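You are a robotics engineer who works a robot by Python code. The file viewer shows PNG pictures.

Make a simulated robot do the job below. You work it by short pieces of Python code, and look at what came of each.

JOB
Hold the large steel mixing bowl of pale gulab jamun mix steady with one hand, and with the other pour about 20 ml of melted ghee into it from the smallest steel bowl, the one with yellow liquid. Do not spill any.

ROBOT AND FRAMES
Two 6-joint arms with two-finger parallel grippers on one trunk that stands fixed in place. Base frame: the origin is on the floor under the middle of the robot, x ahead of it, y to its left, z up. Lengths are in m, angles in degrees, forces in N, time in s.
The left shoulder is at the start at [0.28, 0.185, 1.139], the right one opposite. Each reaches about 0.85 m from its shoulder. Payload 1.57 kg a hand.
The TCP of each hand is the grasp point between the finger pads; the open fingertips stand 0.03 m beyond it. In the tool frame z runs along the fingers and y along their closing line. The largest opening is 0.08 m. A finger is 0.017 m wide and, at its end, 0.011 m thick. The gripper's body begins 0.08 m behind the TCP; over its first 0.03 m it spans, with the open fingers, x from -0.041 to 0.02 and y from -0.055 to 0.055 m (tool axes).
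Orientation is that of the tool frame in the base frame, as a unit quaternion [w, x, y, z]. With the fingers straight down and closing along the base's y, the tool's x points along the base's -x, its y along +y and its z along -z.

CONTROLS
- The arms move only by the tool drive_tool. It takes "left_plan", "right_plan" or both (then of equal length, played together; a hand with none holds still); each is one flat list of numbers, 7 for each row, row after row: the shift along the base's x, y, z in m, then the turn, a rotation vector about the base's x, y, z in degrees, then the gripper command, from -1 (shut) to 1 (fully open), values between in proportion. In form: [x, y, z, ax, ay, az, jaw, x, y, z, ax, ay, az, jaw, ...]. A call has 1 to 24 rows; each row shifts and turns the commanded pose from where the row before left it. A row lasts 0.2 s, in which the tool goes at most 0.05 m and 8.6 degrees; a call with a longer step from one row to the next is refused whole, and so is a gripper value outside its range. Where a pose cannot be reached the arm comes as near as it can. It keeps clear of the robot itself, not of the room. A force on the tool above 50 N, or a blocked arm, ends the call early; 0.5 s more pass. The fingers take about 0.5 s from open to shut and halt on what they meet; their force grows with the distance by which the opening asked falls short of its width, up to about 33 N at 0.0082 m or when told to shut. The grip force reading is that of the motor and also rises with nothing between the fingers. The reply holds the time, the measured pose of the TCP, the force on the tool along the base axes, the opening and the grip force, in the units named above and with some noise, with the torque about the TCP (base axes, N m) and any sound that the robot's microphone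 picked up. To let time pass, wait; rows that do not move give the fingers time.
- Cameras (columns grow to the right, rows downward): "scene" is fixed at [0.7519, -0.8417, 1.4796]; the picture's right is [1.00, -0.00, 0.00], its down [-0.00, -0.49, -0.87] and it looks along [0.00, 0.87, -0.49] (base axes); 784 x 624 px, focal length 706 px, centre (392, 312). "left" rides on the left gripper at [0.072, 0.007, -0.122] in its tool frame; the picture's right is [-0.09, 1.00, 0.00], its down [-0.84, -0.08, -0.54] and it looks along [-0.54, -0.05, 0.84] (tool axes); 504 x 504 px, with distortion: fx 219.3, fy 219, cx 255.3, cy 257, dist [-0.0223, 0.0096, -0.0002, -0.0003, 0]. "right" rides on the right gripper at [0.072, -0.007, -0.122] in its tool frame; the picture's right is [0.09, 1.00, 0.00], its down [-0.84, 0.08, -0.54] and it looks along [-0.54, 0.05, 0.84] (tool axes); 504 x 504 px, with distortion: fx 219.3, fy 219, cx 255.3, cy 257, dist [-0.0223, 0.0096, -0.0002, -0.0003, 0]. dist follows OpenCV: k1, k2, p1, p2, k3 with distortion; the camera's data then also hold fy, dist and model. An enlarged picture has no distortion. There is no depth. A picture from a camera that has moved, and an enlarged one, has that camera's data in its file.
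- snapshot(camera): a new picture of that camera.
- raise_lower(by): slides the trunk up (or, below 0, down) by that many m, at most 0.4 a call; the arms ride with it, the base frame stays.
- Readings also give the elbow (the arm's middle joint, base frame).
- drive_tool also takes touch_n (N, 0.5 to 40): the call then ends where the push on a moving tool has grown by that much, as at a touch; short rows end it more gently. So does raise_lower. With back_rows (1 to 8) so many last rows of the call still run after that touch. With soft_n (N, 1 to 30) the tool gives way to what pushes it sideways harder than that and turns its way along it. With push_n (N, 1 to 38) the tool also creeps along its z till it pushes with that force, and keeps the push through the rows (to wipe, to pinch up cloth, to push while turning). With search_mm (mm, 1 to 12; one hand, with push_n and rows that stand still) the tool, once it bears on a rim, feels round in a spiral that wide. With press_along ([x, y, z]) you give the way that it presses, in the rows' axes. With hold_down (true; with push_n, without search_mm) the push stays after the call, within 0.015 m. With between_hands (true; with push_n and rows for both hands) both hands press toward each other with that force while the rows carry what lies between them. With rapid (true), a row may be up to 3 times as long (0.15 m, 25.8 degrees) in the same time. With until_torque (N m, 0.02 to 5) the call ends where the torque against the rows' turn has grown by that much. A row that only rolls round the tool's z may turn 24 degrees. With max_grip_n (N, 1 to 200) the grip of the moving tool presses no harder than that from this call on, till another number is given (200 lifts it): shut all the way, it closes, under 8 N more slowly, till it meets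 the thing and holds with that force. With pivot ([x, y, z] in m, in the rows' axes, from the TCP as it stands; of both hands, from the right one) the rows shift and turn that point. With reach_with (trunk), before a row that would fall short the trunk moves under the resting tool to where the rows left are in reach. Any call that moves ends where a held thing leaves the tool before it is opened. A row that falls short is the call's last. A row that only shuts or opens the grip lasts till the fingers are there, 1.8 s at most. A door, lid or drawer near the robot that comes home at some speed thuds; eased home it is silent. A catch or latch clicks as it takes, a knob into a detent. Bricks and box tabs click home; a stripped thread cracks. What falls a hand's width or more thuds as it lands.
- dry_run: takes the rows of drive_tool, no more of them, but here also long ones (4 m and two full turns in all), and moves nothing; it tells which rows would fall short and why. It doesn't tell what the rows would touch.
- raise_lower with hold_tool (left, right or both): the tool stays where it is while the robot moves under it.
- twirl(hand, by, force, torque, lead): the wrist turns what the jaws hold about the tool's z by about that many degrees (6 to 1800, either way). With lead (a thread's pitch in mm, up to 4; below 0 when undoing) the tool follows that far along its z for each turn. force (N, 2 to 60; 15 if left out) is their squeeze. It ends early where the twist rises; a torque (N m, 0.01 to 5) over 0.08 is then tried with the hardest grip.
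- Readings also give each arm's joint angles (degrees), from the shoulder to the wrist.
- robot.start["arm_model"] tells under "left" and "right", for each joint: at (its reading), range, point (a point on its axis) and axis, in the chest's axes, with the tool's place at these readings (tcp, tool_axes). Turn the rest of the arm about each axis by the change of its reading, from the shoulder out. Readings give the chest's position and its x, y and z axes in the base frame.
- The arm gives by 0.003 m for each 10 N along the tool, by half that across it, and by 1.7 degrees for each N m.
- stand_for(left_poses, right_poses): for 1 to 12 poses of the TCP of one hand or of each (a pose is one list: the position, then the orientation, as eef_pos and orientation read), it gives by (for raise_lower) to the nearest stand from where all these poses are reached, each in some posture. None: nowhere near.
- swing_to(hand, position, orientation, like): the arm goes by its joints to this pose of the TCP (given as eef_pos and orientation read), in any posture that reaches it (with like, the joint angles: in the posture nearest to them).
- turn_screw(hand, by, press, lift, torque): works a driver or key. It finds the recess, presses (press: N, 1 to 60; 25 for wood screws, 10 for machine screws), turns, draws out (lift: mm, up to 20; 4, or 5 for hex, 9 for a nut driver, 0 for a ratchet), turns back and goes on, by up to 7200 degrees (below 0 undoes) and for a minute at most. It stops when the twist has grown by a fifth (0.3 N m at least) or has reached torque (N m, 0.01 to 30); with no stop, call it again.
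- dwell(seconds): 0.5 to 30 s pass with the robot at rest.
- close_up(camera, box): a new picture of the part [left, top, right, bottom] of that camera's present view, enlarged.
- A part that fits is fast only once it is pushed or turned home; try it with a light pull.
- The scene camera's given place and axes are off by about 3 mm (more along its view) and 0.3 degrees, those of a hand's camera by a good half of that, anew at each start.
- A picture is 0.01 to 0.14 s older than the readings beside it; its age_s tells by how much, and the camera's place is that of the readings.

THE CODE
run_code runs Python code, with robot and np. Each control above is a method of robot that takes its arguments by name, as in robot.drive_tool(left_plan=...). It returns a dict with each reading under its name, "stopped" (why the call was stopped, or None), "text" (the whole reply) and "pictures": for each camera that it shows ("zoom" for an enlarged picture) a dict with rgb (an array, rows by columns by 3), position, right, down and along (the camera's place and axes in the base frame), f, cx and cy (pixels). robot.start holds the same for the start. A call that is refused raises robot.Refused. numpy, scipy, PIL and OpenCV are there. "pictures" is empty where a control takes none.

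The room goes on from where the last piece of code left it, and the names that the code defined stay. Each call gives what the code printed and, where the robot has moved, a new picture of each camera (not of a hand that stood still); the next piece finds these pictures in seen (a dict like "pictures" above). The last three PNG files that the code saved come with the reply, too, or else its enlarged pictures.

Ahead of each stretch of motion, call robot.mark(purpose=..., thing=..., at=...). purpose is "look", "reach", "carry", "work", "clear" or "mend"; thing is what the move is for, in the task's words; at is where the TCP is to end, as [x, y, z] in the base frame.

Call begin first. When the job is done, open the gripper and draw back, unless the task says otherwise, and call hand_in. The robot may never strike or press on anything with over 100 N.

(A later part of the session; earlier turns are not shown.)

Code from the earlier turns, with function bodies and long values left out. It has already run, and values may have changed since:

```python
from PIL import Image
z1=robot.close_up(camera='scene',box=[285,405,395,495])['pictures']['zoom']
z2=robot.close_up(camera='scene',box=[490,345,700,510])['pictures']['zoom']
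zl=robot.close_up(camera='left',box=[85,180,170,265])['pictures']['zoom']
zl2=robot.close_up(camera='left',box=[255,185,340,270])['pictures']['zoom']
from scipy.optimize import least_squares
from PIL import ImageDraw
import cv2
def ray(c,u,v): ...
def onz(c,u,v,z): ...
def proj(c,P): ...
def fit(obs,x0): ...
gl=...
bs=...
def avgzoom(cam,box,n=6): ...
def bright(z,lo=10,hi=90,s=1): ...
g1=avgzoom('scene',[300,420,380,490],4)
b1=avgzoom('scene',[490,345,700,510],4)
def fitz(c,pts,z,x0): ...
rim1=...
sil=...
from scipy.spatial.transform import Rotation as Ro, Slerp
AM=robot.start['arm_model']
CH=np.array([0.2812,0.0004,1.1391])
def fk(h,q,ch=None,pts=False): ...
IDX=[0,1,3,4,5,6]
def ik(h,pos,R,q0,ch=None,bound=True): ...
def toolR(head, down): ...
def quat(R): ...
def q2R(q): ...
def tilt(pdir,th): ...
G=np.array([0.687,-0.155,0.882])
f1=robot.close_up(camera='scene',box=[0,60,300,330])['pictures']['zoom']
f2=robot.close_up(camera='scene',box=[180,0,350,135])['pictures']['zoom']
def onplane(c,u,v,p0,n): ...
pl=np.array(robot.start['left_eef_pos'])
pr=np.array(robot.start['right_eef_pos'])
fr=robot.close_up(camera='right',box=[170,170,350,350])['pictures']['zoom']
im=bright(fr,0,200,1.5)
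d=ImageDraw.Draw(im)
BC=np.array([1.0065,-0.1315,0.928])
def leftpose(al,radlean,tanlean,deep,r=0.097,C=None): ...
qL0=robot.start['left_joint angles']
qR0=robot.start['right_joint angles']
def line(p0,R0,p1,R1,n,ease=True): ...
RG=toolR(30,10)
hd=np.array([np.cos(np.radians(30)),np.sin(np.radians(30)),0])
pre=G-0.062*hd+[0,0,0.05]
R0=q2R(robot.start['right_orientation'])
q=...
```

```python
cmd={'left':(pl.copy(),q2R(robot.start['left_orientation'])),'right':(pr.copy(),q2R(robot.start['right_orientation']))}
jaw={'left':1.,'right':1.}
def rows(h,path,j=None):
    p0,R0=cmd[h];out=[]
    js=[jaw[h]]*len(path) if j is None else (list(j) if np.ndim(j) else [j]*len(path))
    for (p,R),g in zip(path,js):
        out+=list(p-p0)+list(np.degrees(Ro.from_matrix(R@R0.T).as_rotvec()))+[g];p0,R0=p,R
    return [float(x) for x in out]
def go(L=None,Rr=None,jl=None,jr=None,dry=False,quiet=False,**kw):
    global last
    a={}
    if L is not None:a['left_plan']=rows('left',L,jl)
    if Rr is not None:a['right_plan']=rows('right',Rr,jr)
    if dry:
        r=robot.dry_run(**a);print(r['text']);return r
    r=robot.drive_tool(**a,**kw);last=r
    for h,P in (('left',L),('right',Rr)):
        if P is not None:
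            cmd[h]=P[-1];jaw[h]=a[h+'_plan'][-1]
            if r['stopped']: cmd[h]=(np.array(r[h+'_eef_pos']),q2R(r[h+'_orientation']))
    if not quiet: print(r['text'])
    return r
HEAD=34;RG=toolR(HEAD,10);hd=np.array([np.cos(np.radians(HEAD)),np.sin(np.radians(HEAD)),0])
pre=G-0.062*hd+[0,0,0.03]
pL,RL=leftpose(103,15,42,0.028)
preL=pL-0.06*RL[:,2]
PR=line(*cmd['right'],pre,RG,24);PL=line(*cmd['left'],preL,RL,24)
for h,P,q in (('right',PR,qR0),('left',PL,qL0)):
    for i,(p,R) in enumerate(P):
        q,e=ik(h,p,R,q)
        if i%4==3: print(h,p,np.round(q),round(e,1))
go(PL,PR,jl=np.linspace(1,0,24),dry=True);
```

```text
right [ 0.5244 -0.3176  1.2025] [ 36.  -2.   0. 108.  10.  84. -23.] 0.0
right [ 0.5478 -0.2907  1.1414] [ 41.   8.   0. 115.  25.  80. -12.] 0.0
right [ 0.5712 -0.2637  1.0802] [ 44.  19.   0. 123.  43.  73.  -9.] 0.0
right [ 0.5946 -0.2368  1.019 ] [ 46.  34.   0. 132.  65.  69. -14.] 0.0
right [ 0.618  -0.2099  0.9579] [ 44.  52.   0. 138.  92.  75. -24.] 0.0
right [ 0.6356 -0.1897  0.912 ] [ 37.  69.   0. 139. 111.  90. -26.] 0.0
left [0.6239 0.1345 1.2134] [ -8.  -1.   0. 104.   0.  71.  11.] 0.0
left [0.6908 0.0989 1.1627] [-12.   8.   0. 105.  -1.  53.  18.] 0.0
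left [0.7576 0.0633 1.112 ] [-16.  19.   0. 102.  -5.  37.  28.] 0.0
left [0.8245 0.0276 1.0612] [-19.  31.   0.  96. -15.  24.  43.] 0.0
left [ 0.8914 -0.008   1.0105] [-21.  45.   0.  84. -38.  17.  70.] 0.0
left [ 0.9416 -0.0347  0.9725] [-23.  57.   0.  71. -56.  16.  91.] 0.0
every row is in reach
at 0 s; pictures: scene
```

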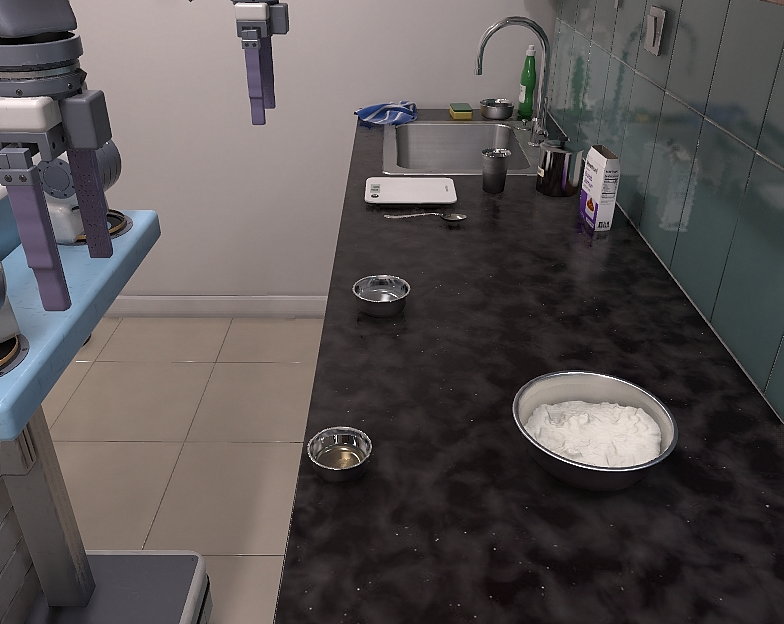

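```python
robot.mark(purpose='reach',thing='large steel mixing bowl (left hand) and smallest steel bowl of ghee (right hand)',at=[float(x) for x in pL])
r=go(PL,PR,jl=np.linspace(1,0,24))
```

```text
time: 5.7
left_eef_pos: [0.9422, -0.035, 0.972]
left_orientation: [0.365, -0.151, 0.915, -0.08]
left_ft_force: [0.6, -0.6, 0.5]
left_moment: [-0.01, 0.02, 0.0]
left_gripper_width: 0.039
left_gripper_force: 0.0
left_joint angles: [-22.6, 57.6, 0.0, 70.5, -54.7, 16.6, 89.7]
left_elbow: [0.5546, 0.0724, 1.2887]
right_eef_pos: [0.637, -0.1899, 0.9104]
right_orientation: [-0.189, 0.734, 0.224, 0.613]
right_ft_force: [0.0, -0.4, 0.4]
right_moment: [0.0, 0.0, -0.03]
right_gripper_width: 0.0802
right_gripper_force: 0.1
right_joint angles: [36.8, 68.8, 0.0, 138.8, 111.6, 89.6, -25.8]
right_elbow: [0.5379, -0.3756, 1.2261]
left joints allow a turn about the tool's z of: [260.0, -80.0]
right joints allow a turn about the tool's z of: [190.0, -140.0]
trunk travel left (down, up): [-0.734, 0.256]
chest position: [0.2812, 0.0003, 1.1391]
chest axes: [[1.0, 0.0, -0.0001], [0.0, 1.0, 0.0001], [0.0001, -0.0001, 1.0]]
at 6 s; pictures: scene, right, left
```

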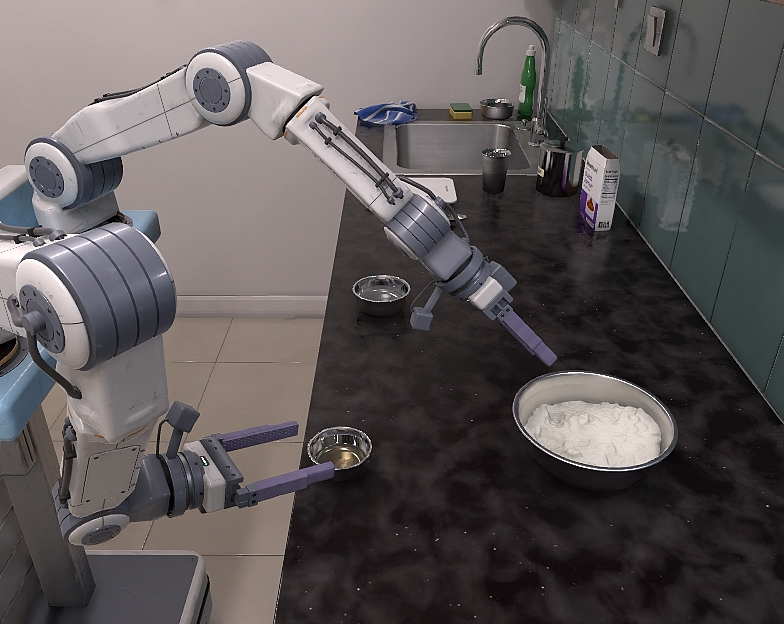

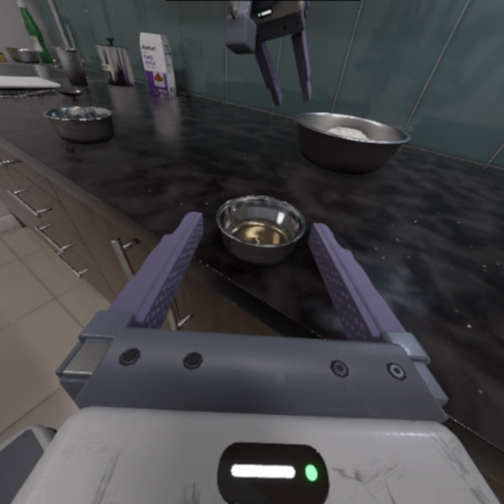

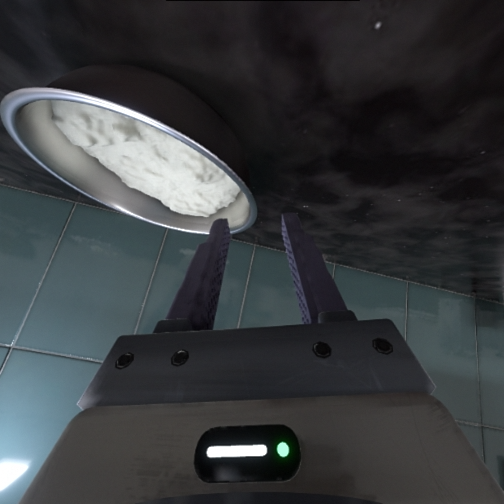

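```python
st1=last
c1=avgzoom('right',[200,170,324,294],4)
c2=avgzoom('left',[0,30,300,330],4)
c3=avgzoom('right',[262,70,422,230],4)
c4=avgzoom('scene',[250,400,390,510],4)
c5=avgzoom('scene',[490,320,700,500],4)
bright(c1,0,200,2).save('c1.png');bright(c2,0,200,2).save('c2.png');bright(c3,0,200,2).save('c3.png')
for z in (c1,c2,c3): print({k:v for k,v in z.items() if k!='rgb'})
```

```text
{'position': array([ 0.5431, -0.2446,  1.0041]), 'right': array([ 0.5706, -0.8165,  0.0885]), 'down': array([-0.5227, -0.4443, -0.7277]), 'along': array([ 0.6334,  0.3689, -0.6802]), 'f': 886.1, 'cx': 224.6, 'cy': 353.7, 'age_s': 0.119}
{'position': array([ 0.807 , -0.0455,  1.0116]), 'right': array([-0.1534,  0.9684, -0.1965]), 'down': array([0.2168, 0.2269, 0.9495]), 'along': array([ 0.9641,  0.1031, -0.2448]), 'f': 363.4, 'cx': 428.2, 'cy': 381.3, 'age_s': 0.111}
{'position': array([ 0.5431, -0.2446,  1.0041]), 'right': array([ 0.5706, -0.8165,  0.0885]), 'down': array([-0.5227, -0.4443, -0.7277]), 'along': array([ 0.6334,  0.3689, -0.6802]), 'f': 680.1, 'cx': -20.4, 'cy': 587.9, 'age_s': 0.119}
at 6 s; pictures: c1.png, c2.png, c3.png
```

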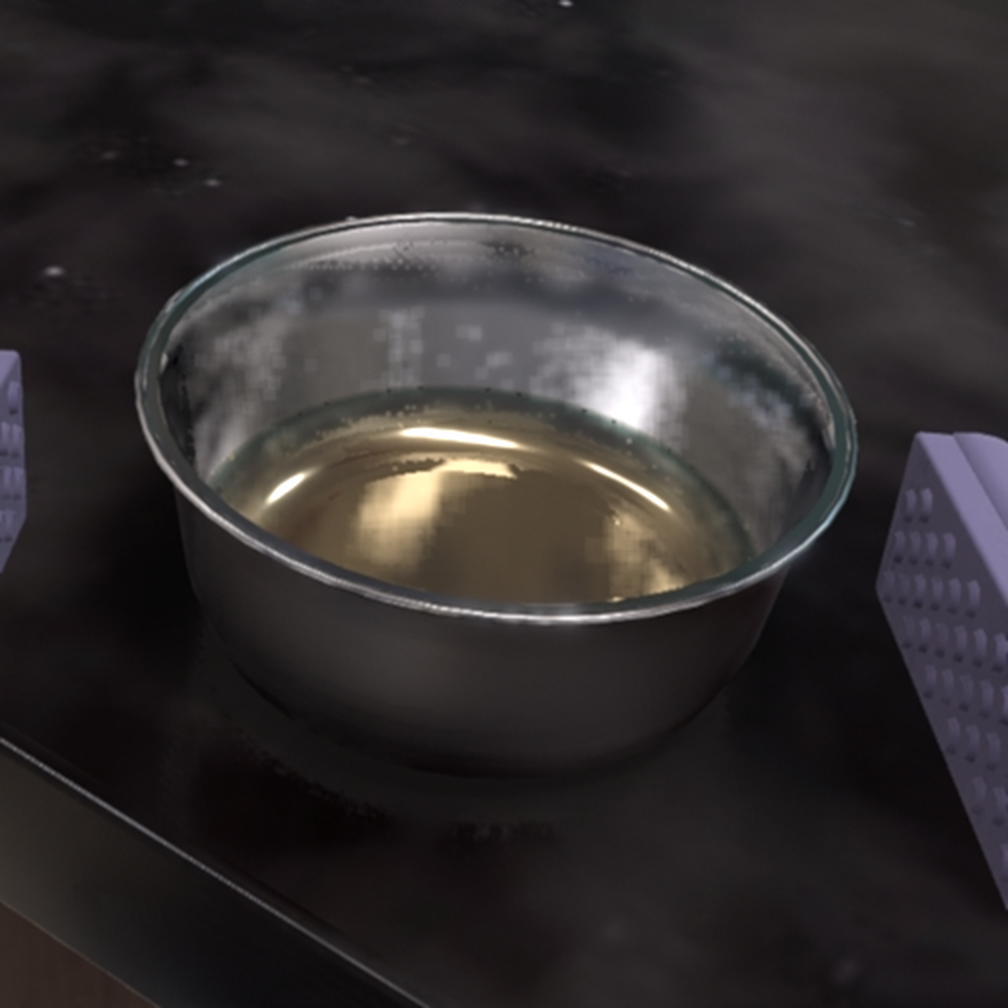

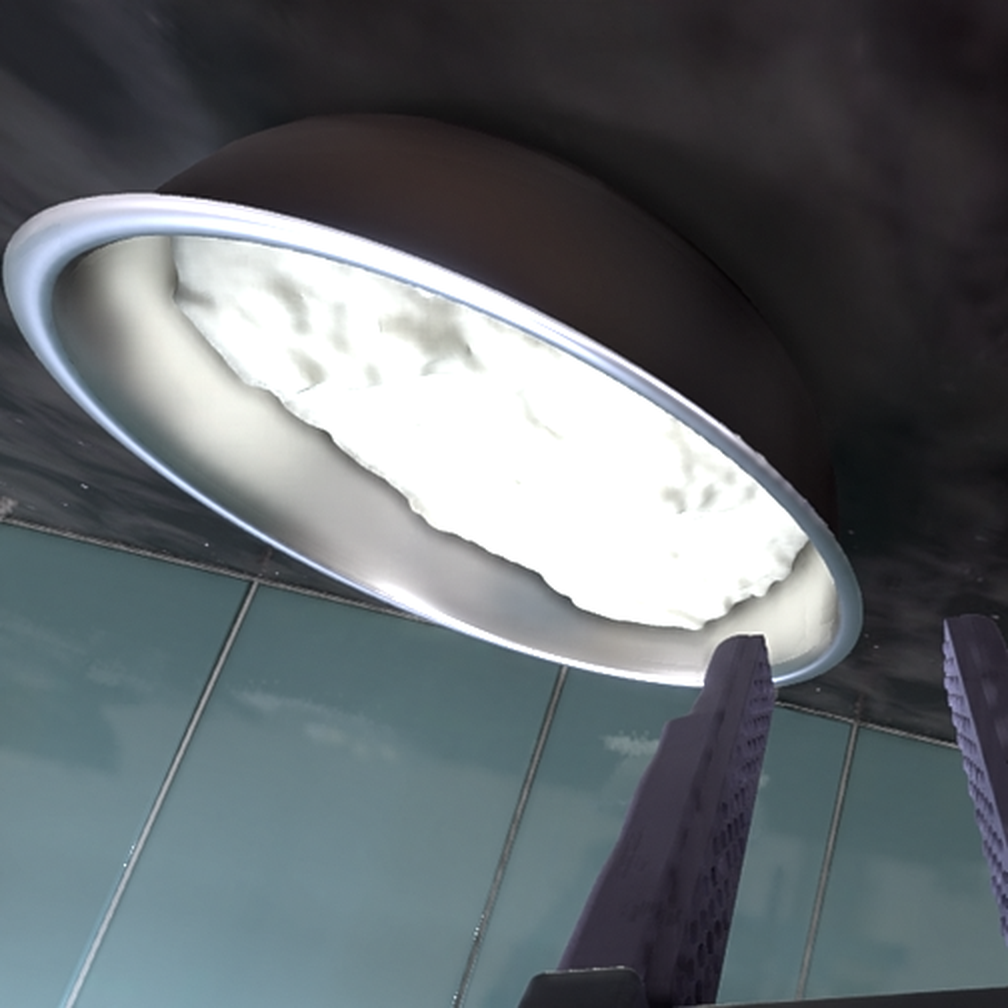

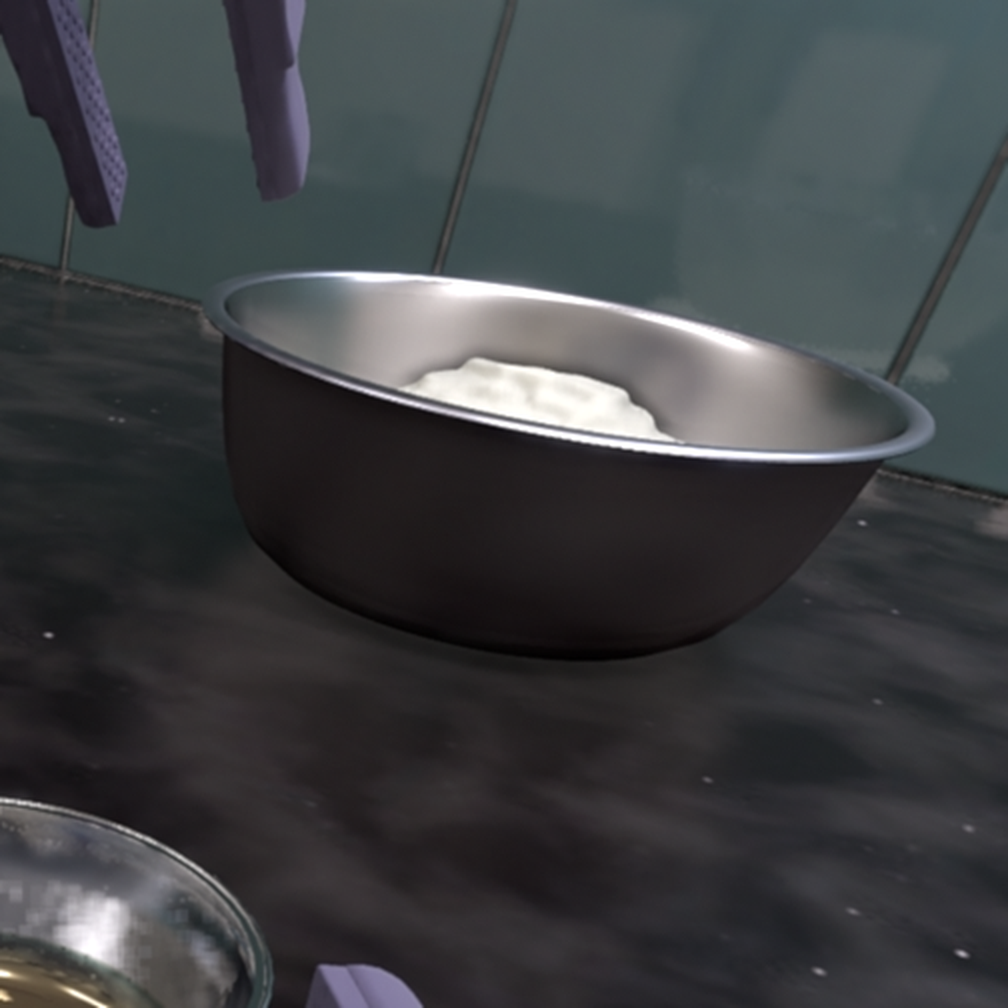

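```python
t1=avgzoom('scene',[255,405,365,495],3)
t2=avgzoom('scene',[500,320,580,385],3)
t3=avgzoom('right',[180,165,335,320],3)
bright(t1,0,200,1).save('t1.png');bright(t2,0,200,1).save('t2.png');bright(t3,0,160,2).save('t3.png')
```

```text
at 6 s; pictures: t1.png, t2.png, t3.png
```

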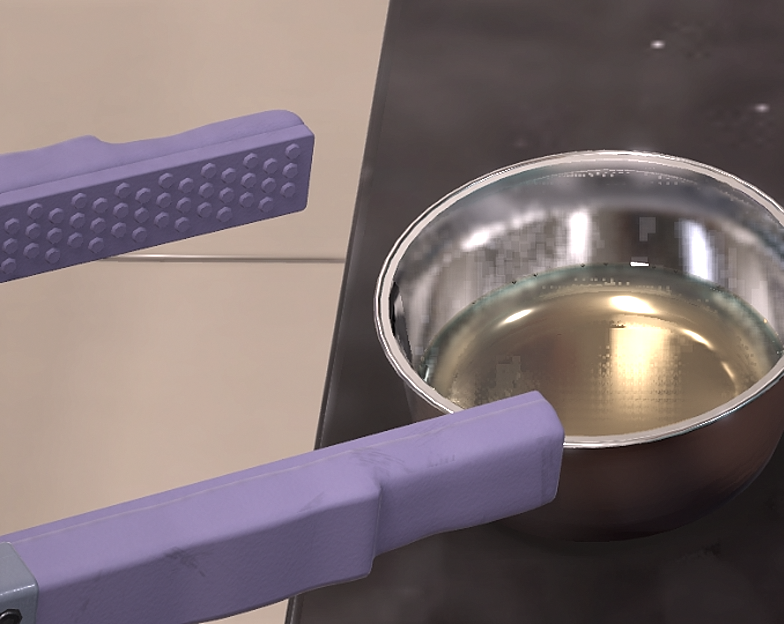

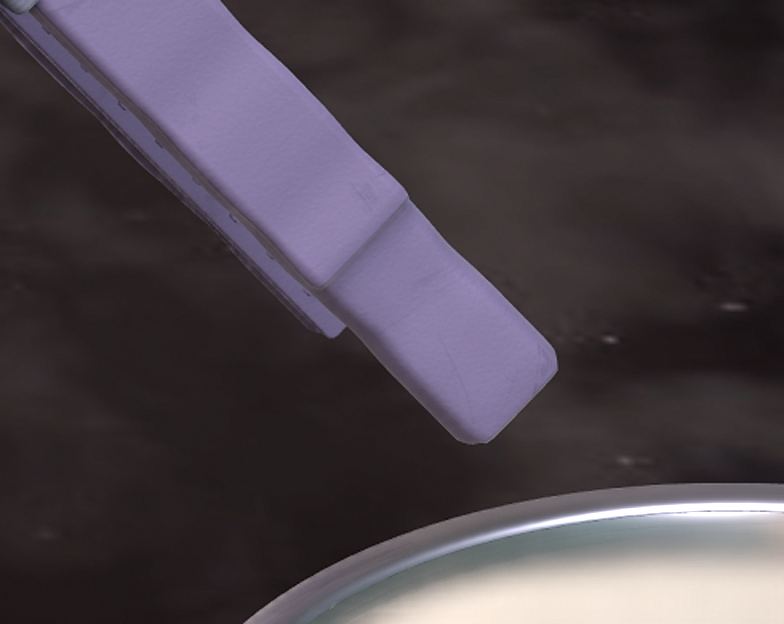

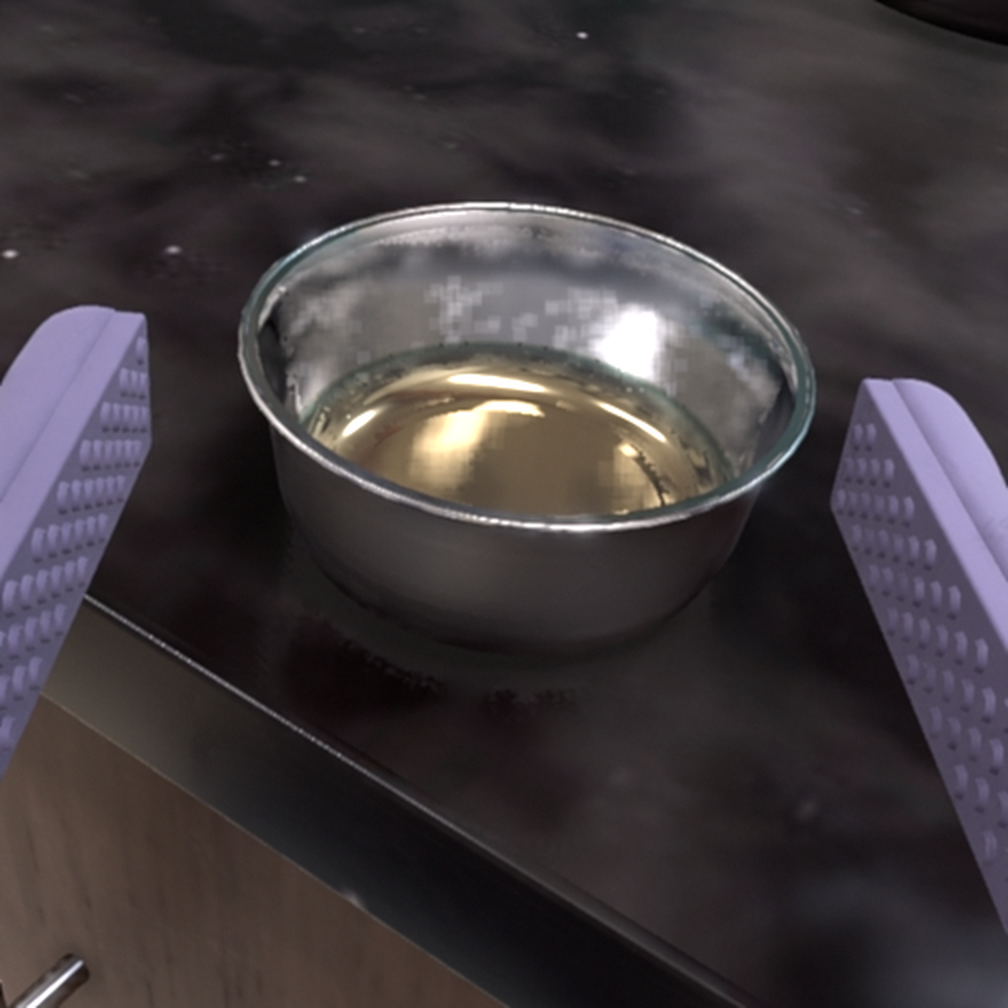

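```python
from scipy.ndimage import map_coordinates, gaussian_filter
H2=lambda pts:[(u/2,v/2) for u,v in pts]
def refine(c,pts,w=4,n=72,skip=None):
    # outer edge of a bright rim near the ellipse through pts
    g=gaussian_filter(c['rgb'].astype(float).mean(2),0.6)
    P=np.array(pts,np.float32)
    for it in range(2):
        (cx,cy),(a,b),an=cv2.fitEllipse(P.astype(np.float32));an=np.radians(an);M=np.array([[np.cos(an),-np.sin(an)],[np.sin(an),np.cos(an)]])
        out=[];offs=[]
        for t in np.linspace(0,2*np.pi,n,endpoint=False):
            p=M@[a/2*np.cos(t),b/2*np.sin(t)]+[cx,cy];nn=M@[np.cos(t)/a,np.sin(t)/b];nn/=np.linalg.norm(nn)
            if skip and skip(*p): continue
            s=np.arange(-w,w+.01,0.25);v=map_coordinates(g,[p[1]+s*nn[1]-.5,p[0]+s*nn[0]-.5],order=1,mode='nearest')
            d=-np.gradient(np.log(v+10));k=np.argmax(d)
            if d[k]>0.02 and 0<k<len(s)-1: out.append(p+s[k]*nn);offs.append(s[k])
        P=np.array(out);offs=np.array(offs);w=2.0
    return [tuple(p) for p,o in zip(P,offs) if abs(o-np.median(offs))<1.0]
sr1=H2([(134,390),(150,325),(200,272),(290,229),(440,211),(560,221),(680,260),(790,328),(845,395),(857,450),(835,520),(780,571),(680,610),(560,625),(430,613),(300,573),(200,512),(150,450)])
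sb2=H2([(3,270),(30,218),(130,193),(250,206),(400,250),(550,316),(700,405),(820,517),(862,615),(835,666),(680,686),(560,665),(420,620),(280,554),(150,466),(50,372)])
sb3=H2([(203,307),(235,279),(340,270),(480,280),(640,308),(800,348),(900,389),(935,428),(900,456),(780,463),(640,452),(480,424),(340,385),(240,343)])
OS=[('scene',g1,refine(g1,rim1,5)),('right',c1,refine(c1,sr1)),('left',zl,refine(zl,gl))]
OB=[('scene',b1,refine(b1,bs,5)),('left',c2,refine(c2,sb2,skip=lambda u,v:340<u<395 and v>300)),('right',c3,refine(c3,sb3))]
print([len(o[2]) for o in OS+OB])
def adj(c,x):
    M=np.stack([c['right'],c['down'],c['along']],1);M2=M@Ro.from_rotvec(x[3:]).as_matrix()
    d=dict(c);d['position']=np.array(c['position'])+M@x[:3];d['right'],d['down'],d['along']=M2.T;return d
def pose(r,h): return np.array(r[h+'_eef_pos']),q2R(r[h+'_orientation'])
FT=[('scene',t1,st1,'right',1,-1,(314,133)),('scene',t1,st1,'right',-1,-1,(307,209)),('scene',t1,st1,'right',1,1,(539,389)),
    ('right',t3,st1,'right',1,-1,(146.5/2,313/2)),('right',t3,st1,'right',-1,-1,(152/2,441/2)),('right',t3,st1,'right',1,1,(863/2,378/2)),('right',t3,st1,'right',-1,1,(830/2,502/2)),
    ('scene',f1,robot.start,'right',1,1,(209,458)),('scene',f1,robot.start,'right',-1,1,(255,458)),('scene',f2,robot.start,'left',-1,1,(436,501)),
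    ('left',zl2,robot.start,'left',1,1,(324,155)),('left',zl2,robot.start,'left',-1,1,(319,272)),
    ('left',c2,st1,'left',1,-1,(764/2,635/2)),('left',c2,st1,'left',1,1,(945/2,618/2)),
    ('right',c3,st1,'left',1,1,(119/2,224/2)),('right',c3,st1,'left',-1,1,(128/2,172/2))]
def unpack(x): return {'scene':x[0:6],'left':x[6:12],'right':x[12:18]},x[18:22],x[22:26],x[26],x[27]
def res(x,show=False):
    C,s,b,L,W=unpack(x);out=[]
    for k,sg in (('scene',1),('left',.55),('right',.55)):
        out+=list(C[k][:3]/(np.array([.002,.002,.004])*sg))+list(C[k][3:]/(np.radians(.25)*sg))
    for O,cc,tube in ((OS,s,0.0007),(OB,b,0.002)):
        for k,c,pts in O:
            a=adj(c,C[k]);P=np.array(pts)
            D=a['along']+np.outer((P[:,0]-a['cx'])/a['f'],a['right'])+np.outer((P[:,1]-a['cy'])/a['f'],a['down']);D/=np.linalg.norm(D,axis=1)[:,None]
            X=a['position']+D*((cc[2]-a['position'][2])/D[:,2])[:,None];e=X[:,:2]-cc[:2];rr=np.linalg.norm(e,axis=1);e/=rr[:,None]
            dr=(D[:,:2]*e).sum(1);fac=np.abs(D[:,2])/np.hypot(D[:,2],dr)
            er=(rr-(cc[3]-tube))*fac-tube
            if show: print(k,np.round(er.mean()*1e3,2),np.round(er.std()*1e3,2))
            out+=list(er/0.0008)
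    for k,c,st,h,sx,sy,uv in FT:
        p,R=pose(st,h);X=p+R@[sx*W,sy*st[h+'_gripper_width']/2,L];a=adj(c,C[k])
        e=(proj(a,X)[0]-uv)/a['f']*((X-a['position'])@a['along'])
        if show: print(k,h,np.round(e*1e3,2))
        out+=list(e/0.0005)
    return np.array(out)
x0=np.r_[np.zeros(18),0.687,-0.155,0.8966,0.04,1.0065,-0.1315,0.928,0.1,0.025,0.0085]
sol=least_squares(res,x0,x_scale=0.001);res(sol.x,True);CAL,SM,BG,FL,FW=unpack(sol.x)
for k in CAL: print(k,CAL[k][:3]*1e3,np.degrees(CAL[k][3:]))
print(SM,BG,FL,FW)
```

```text
[52, 55, 69, 72, 66, 46]
scene 0.0 0.05
right -0.15 0.16
left 0.1 0.14
scene 0.12 0.35
left -0.23 0.4
right -0.59 0.33
scene right [0.25 0.37]
scene right [-0.13  0.1 ]
scene right [-0.73 -0.45]
right right [ 0.01 -0.1 ]
right right [-0.06  0.41]
right right [-0.55 -0.42]
right right [-0.43 -0.21]
scene right [ 0.3  -0.39]
scene right [-0.29 -0.28]
scene left [-0.48  0.31]
left left [-0.21  0.29]
left left [-0.26  0.5 ]
left left [ 0.35 -0.37]
left left [-0.86 -0.02]
right left [0.17 0.1 ]
right left [0.26 0.31]
scene [ 1.7611 -1.0399  0.4513] [-0.3831  0.0834 -0.391 ]
left [-3.0876  1.5499  0.1032] [-0.1331  0.1121  0.0667]
right [-1.0063  1.8257  4.4556] [ 0.326   0.1234 -0.0034]
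[ 0.6912 -0.1594  0.8933  0.0401] [ 1.0105 -0.1335  0.9246  0.1003] 0.028827757396680996 0.008158198061098633
at 6 s; pictures: none, as the robot has not moved
```

```python
A=lambda k,c:adj(c,CAL[k])
sp_s=[(449,44),(554,107),(757,77),(748,103),(621,341),(592,390)]
sp_r=H2([(9,254),(172,249),(274,163),(300,179),(582,35)])
sp_l=[(117,392),(149,410),(146,472),(24,458),(411,297),(404,174)]
for k,c,P in (('scene',z1,sp_s),('right',t3,sp_r),('left',zl,sp_l)):
    print(k,[np.round(onz(A(k,c),u,v,0.86)[:2],4) for u,v in P])
k1=avgzoom('right',[212,185,312,285],6)
bright(k1,5,70,2).save('k1.png');bright(k1,20,200,2).save('k2.png');bright(g1,20,220,1.3).save('k3.png')
```

```text
scene [array([ 0.6947, -0.0441]), array([ 0.7169, -0.0642]), array([ 0.7576, -0.0542]), array([ 0.7558, -0.0626]), array([ 0.732 , -0.1339]), array([ 0.727 , -0.1474])]
right [array([ 0.6952, -0.0437]), array([ 0.7172, -0.0637]), array([ 0.7579, -0.0537]), array([ 0.7563, -0.0623]), array([ 0.869 , -0.0617])]
left [array([ 0.7626, -0.2685]), array([ 0.7734, -0.2581]), array([ 0.8068, -0.2754]), array([ 0.7936, -0.3298]), array([ 0.728 , -0.1162]), array([ 0.6724, -0.0996])]
at 6 s; pictures: k1.png, k2.png, k3.png
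```

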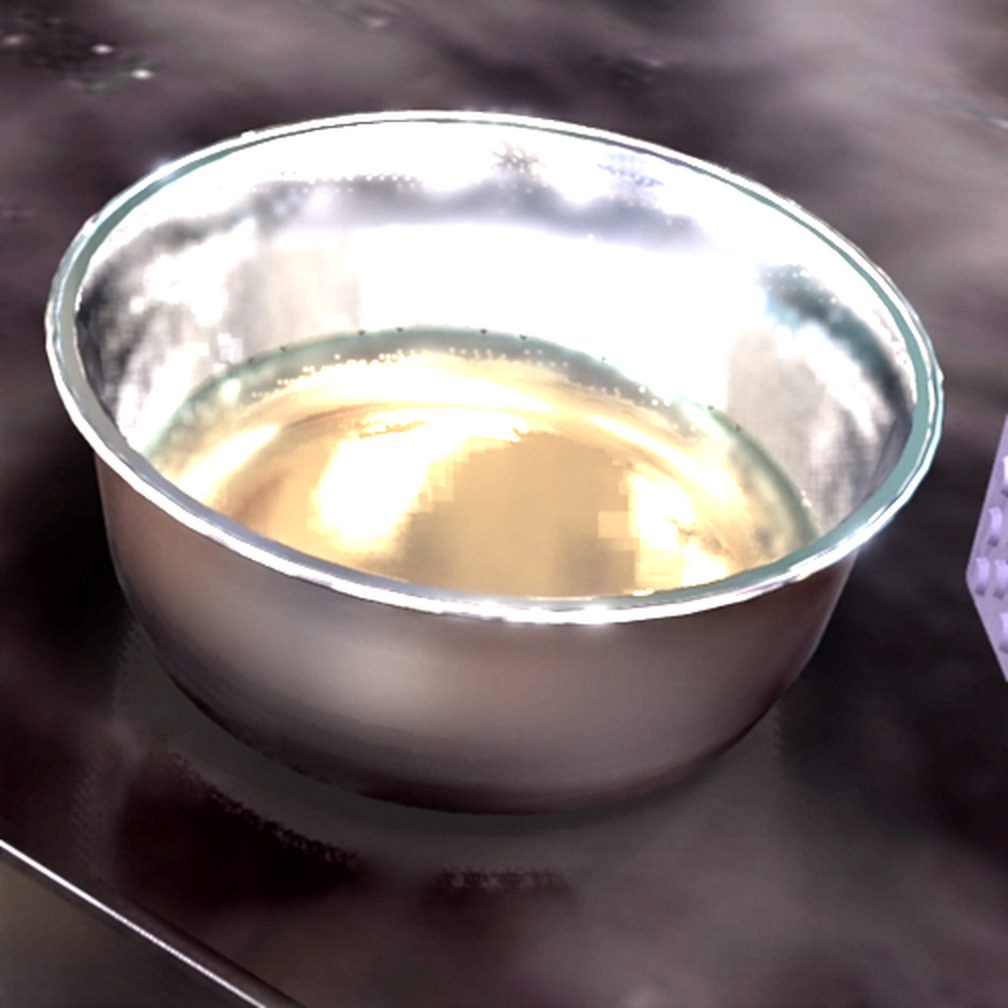

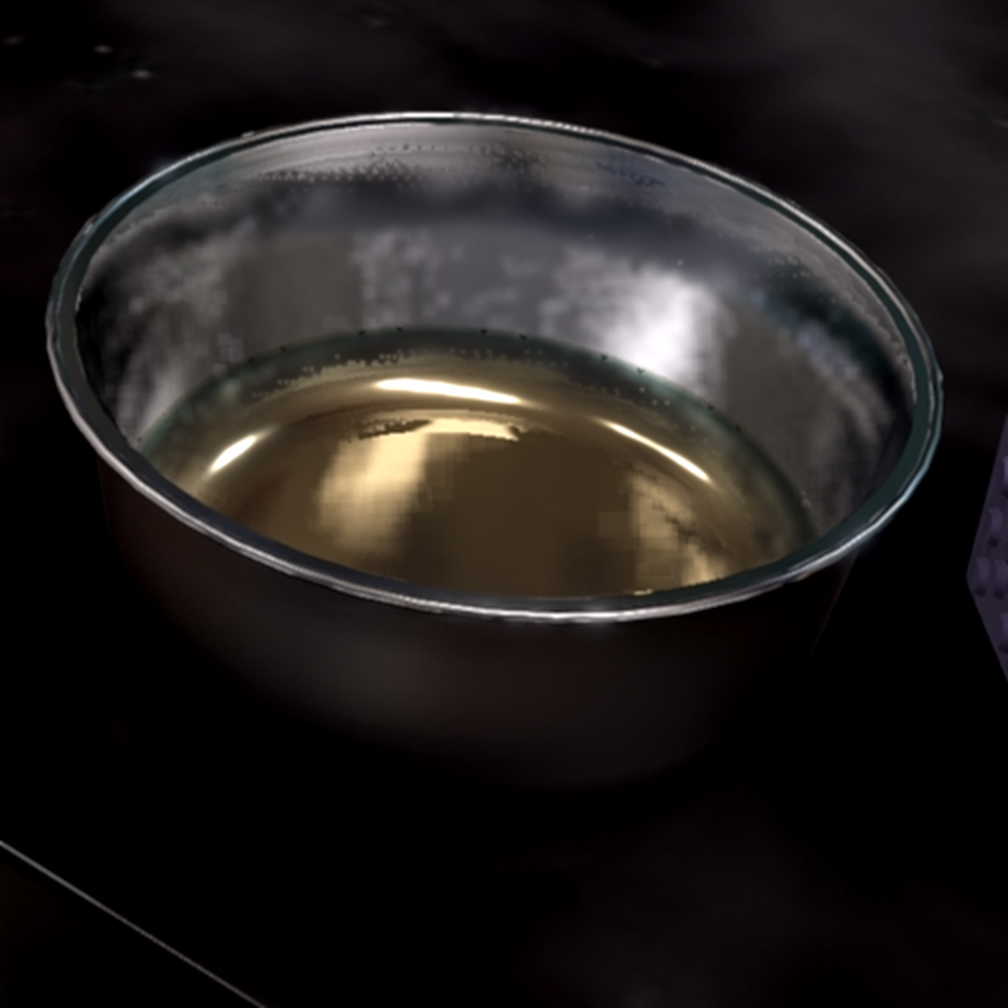

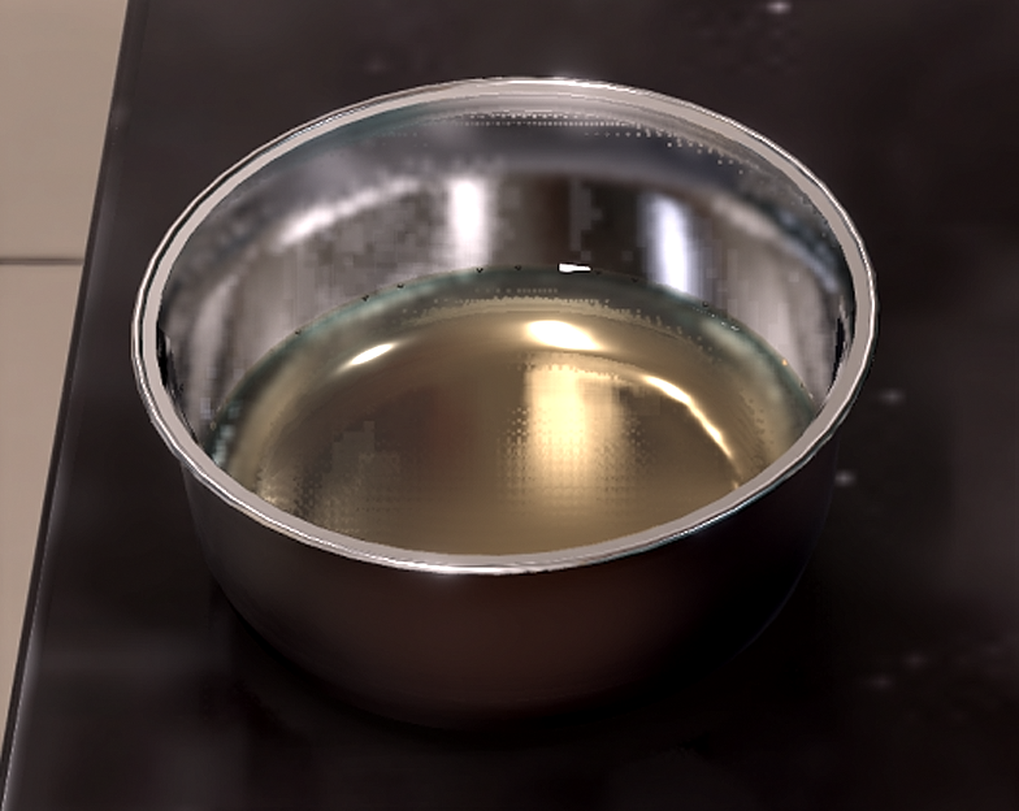

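```python
ZC=0.860
silk=H2([(94,455),(103,510),(118,578),(140,625),(175,682),(235,740),(320,782),(410,806),(510,814),(610,803),(690,772),(750,730),(800,668),(828,622),(856,556)])
liqk=H2([(141,440),(165,413),(252,360),(284,349),(362,332),(400,329),(484,331),(524,337),(604,357),(641,371),(710,408),(739,428),(804,495)])
liqs=[(u/1.3,v/1.3) for u,v in [(298,332),(365,297),(401,286),(479,270),(518,267),(635,280),(706,304),(785,362),(213,425)]]
ak,ag=A('right',k1),A('scene',g1)
for h in np.arange(0,0.031,0.002):
    print(round(h*1e3),[round(1e3*min(np.hypot(*(onz(c,u,v,ZC+h)[:2]-SM[:2])) for u,v in P),1) for c,P in ((ak,silk[:8]),(ak,silk[8:]),(ag,sil[:8]),(ag,sil[8:]))])
def lres(x,O): return [np.hypot(*(onz(c,u,v,x[0])[:2]-SM[:2]))-x[1] for c,P in O for u,v in P]
for O in ([(ak,liqk)],[(ag,liqs)],[(ak,liqk),(ag,liqs)]):
    s=least_squares(lres,[0.871,0.034],args=(O,),x_scale=1e-3);print(s.x,np.round(s.fun*1e3,2))
inn=[(u/1.3,v/1.3) for u,v in [(157,335),(856,305),(500,555),(300,519),(700,517),(200,449),(820,412)]]
print('inner rim',[round(1e3*np.hypot(*(onz(ag,u,v,SM[2]+0.0005)[:2]-SM[:2])),1) for u,v in inn])
```

```text
0 [np.float64(27.8), np.float64(27.8), np.float64(28.0), np.float64(28.1)]
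2 [np.float64(29.8), np.float64(29.8), np.float64(30.1), np.float64(30.2)]
4 [np.float64(31.8), np.float64(31.7), np.float64(31.7), np.float64(32.0)]
6 [np.float64(33.0), np.float64(32.9), np.float64(32.9), np.float64(33.5)]
8 [np.float64(33.7), np.float64(33.6), np.float64(34.1), np.float64(34.3)]
10 [np.float64(34.5), np.float64(34.0), np.float64(34.9), np.float64(34.9)]
12 [np.float64(35.1), np.float64(34.6), np.float64(35.1), np.float64(35.2)]
14 [np.float64(35.3), np.float64(35.0), np.float64(35.4), np.float64(35.5)]
16 [np.float64(35.5), np.float64(35.4), np.float64(35.7), np.float64(35.7)]
18 [np.float64(35.8), np.float64(35.6), np.float64(35.8), np.float64(35.9)]
20 [np.float64(36.0), np.float64(35.6), np.float64(36.0), np.float64(36.2)]
22 [np.float64(36.1), np.float64(35.8), np.float64(36.4), np.float64(36.6)]
24 [np.float64(36.5), np.float64(36.2), np.float64(36.9), np.float64(37.2)]
26 [np.float64(37.1), np.float64(36.8), np.float64(37.5), np.float64(37.9)]
28 [np.float64(37.8), np.float64(37.6), np.float64(38.3), np.float64(38.7)]
30 [np.float64(38.7), np.float64(38.6), np.float64(39.2), np.float64(39.7)]
[0.8712 0.0343] [ 0.09  0.07 -0.01 -0.04  0.13  0.1   0.17  0.05 -0.02 -0.09 -0.3  -0.23  0.08]
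[0.8708 0.0345] [-0.02  0.07 -0.13 -0.04  0.03 -0.06  0.16  0.12 -0.13]
[0.8712 0.0342] [ 0.16  0.14  0.06  0.03  0.2   0.17  0.24  0.12  0.05 -0.02 -0.23 -0.16  0.15 -0.1  -0.09 -0.31 -0.25 -0.18 -0.22  0.07  0.17 -0.01]
inner rim [np.float64(37.4), np.float64(37.7), np.float64(37.9), np.float64(38.0), np.float64(39.0), np.float64(37.9), np.float64(37.7)]
at 6 s; pictures: none, as the robot has not moved
```

```python
PH=np.array([0.7,1.3,2.3,4,6,8,10,11.2,16,20,32,33.4,34.0]);PRr=np.array([25.5,27.8,29.4,31.0,32.35,33.3,34.0,34.3,34.9,35.3,36.5,37.2,38.0])
def vol(th,level=None,bot=0.0,over=0.0):
    h=np.linspace(PH[0]+bot,PH[-1],600);r=np.interp(h,PH,PRr);t=np.radians(max(th,1e-3))
    if level is None: level=np.max(PH*np.cos(t)-PRr*np.sin(t))+over
    x=np.clip((h*np.cos(t)-level)/np.sin(t)/r,-1,1)
    return np.trapezoid(r*r*(np.arccos(x)-x*np.sqrt(1-x*x)),h)/1000
for bot in (0,1):
    V0=vol(0,11.1,bot);print('V0',V0,[(t,round(V0-vol(t,bot=bot),1),round(V0-vol(t,bot=bot,over=1),1)) for t in range(30,64,3)])
a3=A('right',c3)
s3=H2([(223,340),(223,400),(228,460),(238,510),(255,543),(300,585),(400,630),(540,658),(690,645),(740,615),(790,575),(830,530),(860,490),(880,463)])
BH=np.arange(0,0.061,0.005);BR=[min(np.hypot(*(onz(a3,u,v,ZC+h)[:2]-BG[:2])) for u,v in s3) for h in BH];print(np.round(np.array(BR)*1e3,1))
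def hitwall(c,u,v):
    for z in np.arange(0.925,0.86,-0.0005):
        X=onz(c,u,v,z);e=X[:2]-BG[:2]
        if e@ray(c,u,v)[:2]>0 and np.hypot(*e)>np.interp(z-ZC,BH,BR)-0.001: return round(np.degrees(np.arctan2(e[1],e[0]))),round(z,3)
print([hitwall(A('scene',z2),u,v) for u,v in [(130,303),(160,252),(200,224),(235,228),(330,211),(420,218),(470,222),(560,240),(620,295),(640,350)]])
```

```text
V0 33.08652532088799 [(30, np.float64(-8.8), np.float64(-12.5)), (33, np.float64(-2.3), np.float64(-5.7)), (36, np.float64(3.2), np.float64(0.1)), (39, np.float64(7.9), np.float64(5.0)), (42, np.float64(11.8), np.float64(9.2)), (45, np.float64(15.2), np.float64(12.8)), (48, np.float64(18.1), np.float64(16.0)), (51, np.float64(20.7), np.float64(18.7)), (54, np.float64(23.0), np.float64(21.2)), (57, np.float64(24.9), np.float64(23.3)), (60, np.float64(26.7), np.float64(25.2)), (63, np.float64(28.2), np.float64(26.8))]
V0 30.701587731031722 [(30, np.float64(-9.0), np.float64(-12.7)), (33, np.float64(-2.9), np.float64(-6.2)), (36, np.float64(2.4), np.float64(-0.6)), (39, np.float64(6.8), np.float64(4.0)), (42, np.float64(10.5), np.float64(8.0)), (45, np.float64(13.7), np.float64(11.4)), (48, np.float64(16.5), np.float64(14.4)), (51, np.float64(18.9), np.float64(17.0)), (54, np.float64(21.0), np.float64(19.3)), (57, np.float64(22.9), np.float64(21.3)), (60, np.float64(24.5), np.float64(23.1)), (63, np.float64(25.9), np.float64(24.6))]
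[58.7 70.5 76.5 78.2 83.9 84.  87.3 89.2 89.  91.7 90.9 92.1 95.2]
[(159, np.float64(0.886)), (138, np.float64(0.887)), (122, np.float64(0.888)), (112, np.float64(0.883)), (86, np.float64(0.886)), (64, np.float64(0.888)), (53, np.float64(0.892)), (31, np.float64(0.902)), (10, np.float64(0.902)), (-6, np.float64(0.899))]
at 6 s; pictures: none, as the robot has not moved
```

```python
def ease(n,k=3):
    v=np.minimum(1,np.minimum(np.arange(1,n+1),np.arange(n,0,-1))/k);return np.cumsum(v)/v.sum()
def bez(P,R0,R1,n,k=3):
    P=[np.array(p,float) for p in P]
    def B(t):
        Q=P
        while len(Q)>1: Q=[a*(1-t)+b*t for a,b in zip(Q[:-1],Q[1:])]
        return Q[0]
    ts=np.linspace(0,1,200);X=np.array([B(t) for t in ts]);s=np.r_[0,np.cumsum(np.linalg.norm(np.diff(X,axis=0),axis=1))];s/=s[-1]
    rv=Ro.from_matrix(R1@R0.T).as_rotvec()
    return [(B(np.interp(e,s,ts)),Ro.from_rotvec(rv*e).as_matrix()@R0) for e in ease(n,k)]
offR=cmd['right'][0]-pose(st1,'right')[0];offL=cmd['left'][0]-pose(st1,'left')[0]
print(offR,offL,np.degrees(Ro.from_matrix(pose(st1,'right')[1]@RG.T).as_rotvec()))
GP=np.array([SM[0],SM[1],0.878]);pG=GP-0.011*RG[:,2]
pL,RL=leftpose(103,15,42,0.027,r=0.0965,C=BG[:3])
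p0=cmd['right'][0];e=pG+offR
PR=bez([p0,e-0.046*hd+[0,0,0.004],e-0.04*hd,e],RG,RG,12)
PL=line(*cmd['left'],pL+offL,RL,12)
lat=np.array([-hd[1],hd[0],0])
for p,R in PR: 
    t=p-offR+0.029*R[:,2]-GP;print(np.round(1e3*np.array([t@hd,t@lat,t[2]]),1))
robot.mark(purpose='reach',thing='rim of the large steel mixing bowl (left hand) and the ghee bowl (right hand)',at=[float(x) for x in pL])
r=go(PL,PR)
u1=avgzoom('right',[170,150,350,330],2);u2=avgzoom('scene',[260,400,390,510],2);u3=avgzoom('left',[160,130,340,310],2)
bright(u1,0,200,1.5).save('u1.png');bright(u2,0,200).save('u2.png');bright(u3,0,220,1.5).save('u3.png')
```

```text
[-0.0014  0.0002  0.0016] [-0.0006  0.0003  0.0005] [0.013  0.2701 0.0777]
[-33.    4.6  25.2]
[-32.    3.8  20.8]
[-30.1   2.6  14.3]
[-27.1   1.6   8.2]
[-22.5   0.8   3.2]
[-16.4   0.3   0.1]
[-9.7  0.1 -1.6]
[-2.9  0.  -2.5]
[ 4.   0.  -2.9]
[10.8  0.  -3.1]
[15.4  0.  -3.1]
[17.7  0.  -3.1]
time: 8.6
left_eef_pos: [0.9857, -0.0373, 0.9272]
left_orientation: [0.365, -0.151, 0.915, -0.08]
left_ft_force: [0.5, -0.4, -0.2]
left_moment: [-0.01, -0.03, 0.03]
left_gripper_width: 0.039
left_gripper_force: 0.1
left_joint angles: [-21.3, 71.2, 0.0, 50.2, -38.8, 20.4, 72.2]
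left_elbow: [0.5791, 0.0691, 1.2122]
right_eef_pos: [0.6822, -0.1659, 0.8808]
right_orientation: [-0.189, 0.734, 0.224, 0.613]
right_ft_force: [0.4, -0.3, 0.1]
right_moment: [0.0, -0.01, -0.01]
right_gripper_width: 0.0802
right_gripper_force: 0.1
right_joint angles: [25.6, 72.9, 0.0, 130.3, 121.8, 91.9, -19.8]
right_elbow: [0.5748, -0.3276, 1.2005]
left joints allow a turn about the tool's z of: [240.0, -100.0]
right joints allow a turn about the tool's z of: [190.0, -150.0]
trunk travel left (down, up): [-0.734, 0.256]
chest position: [0.2812, 0.0003, 1.1391]
chest axes: [[1.0, 0.0, -0.0001], [0.0, 1.0, 0.0001], [0.0001, -0.0001, 1.0]]
at 9 s; pictures: scene, right, left, u1.png, u2.png, u3.png
```

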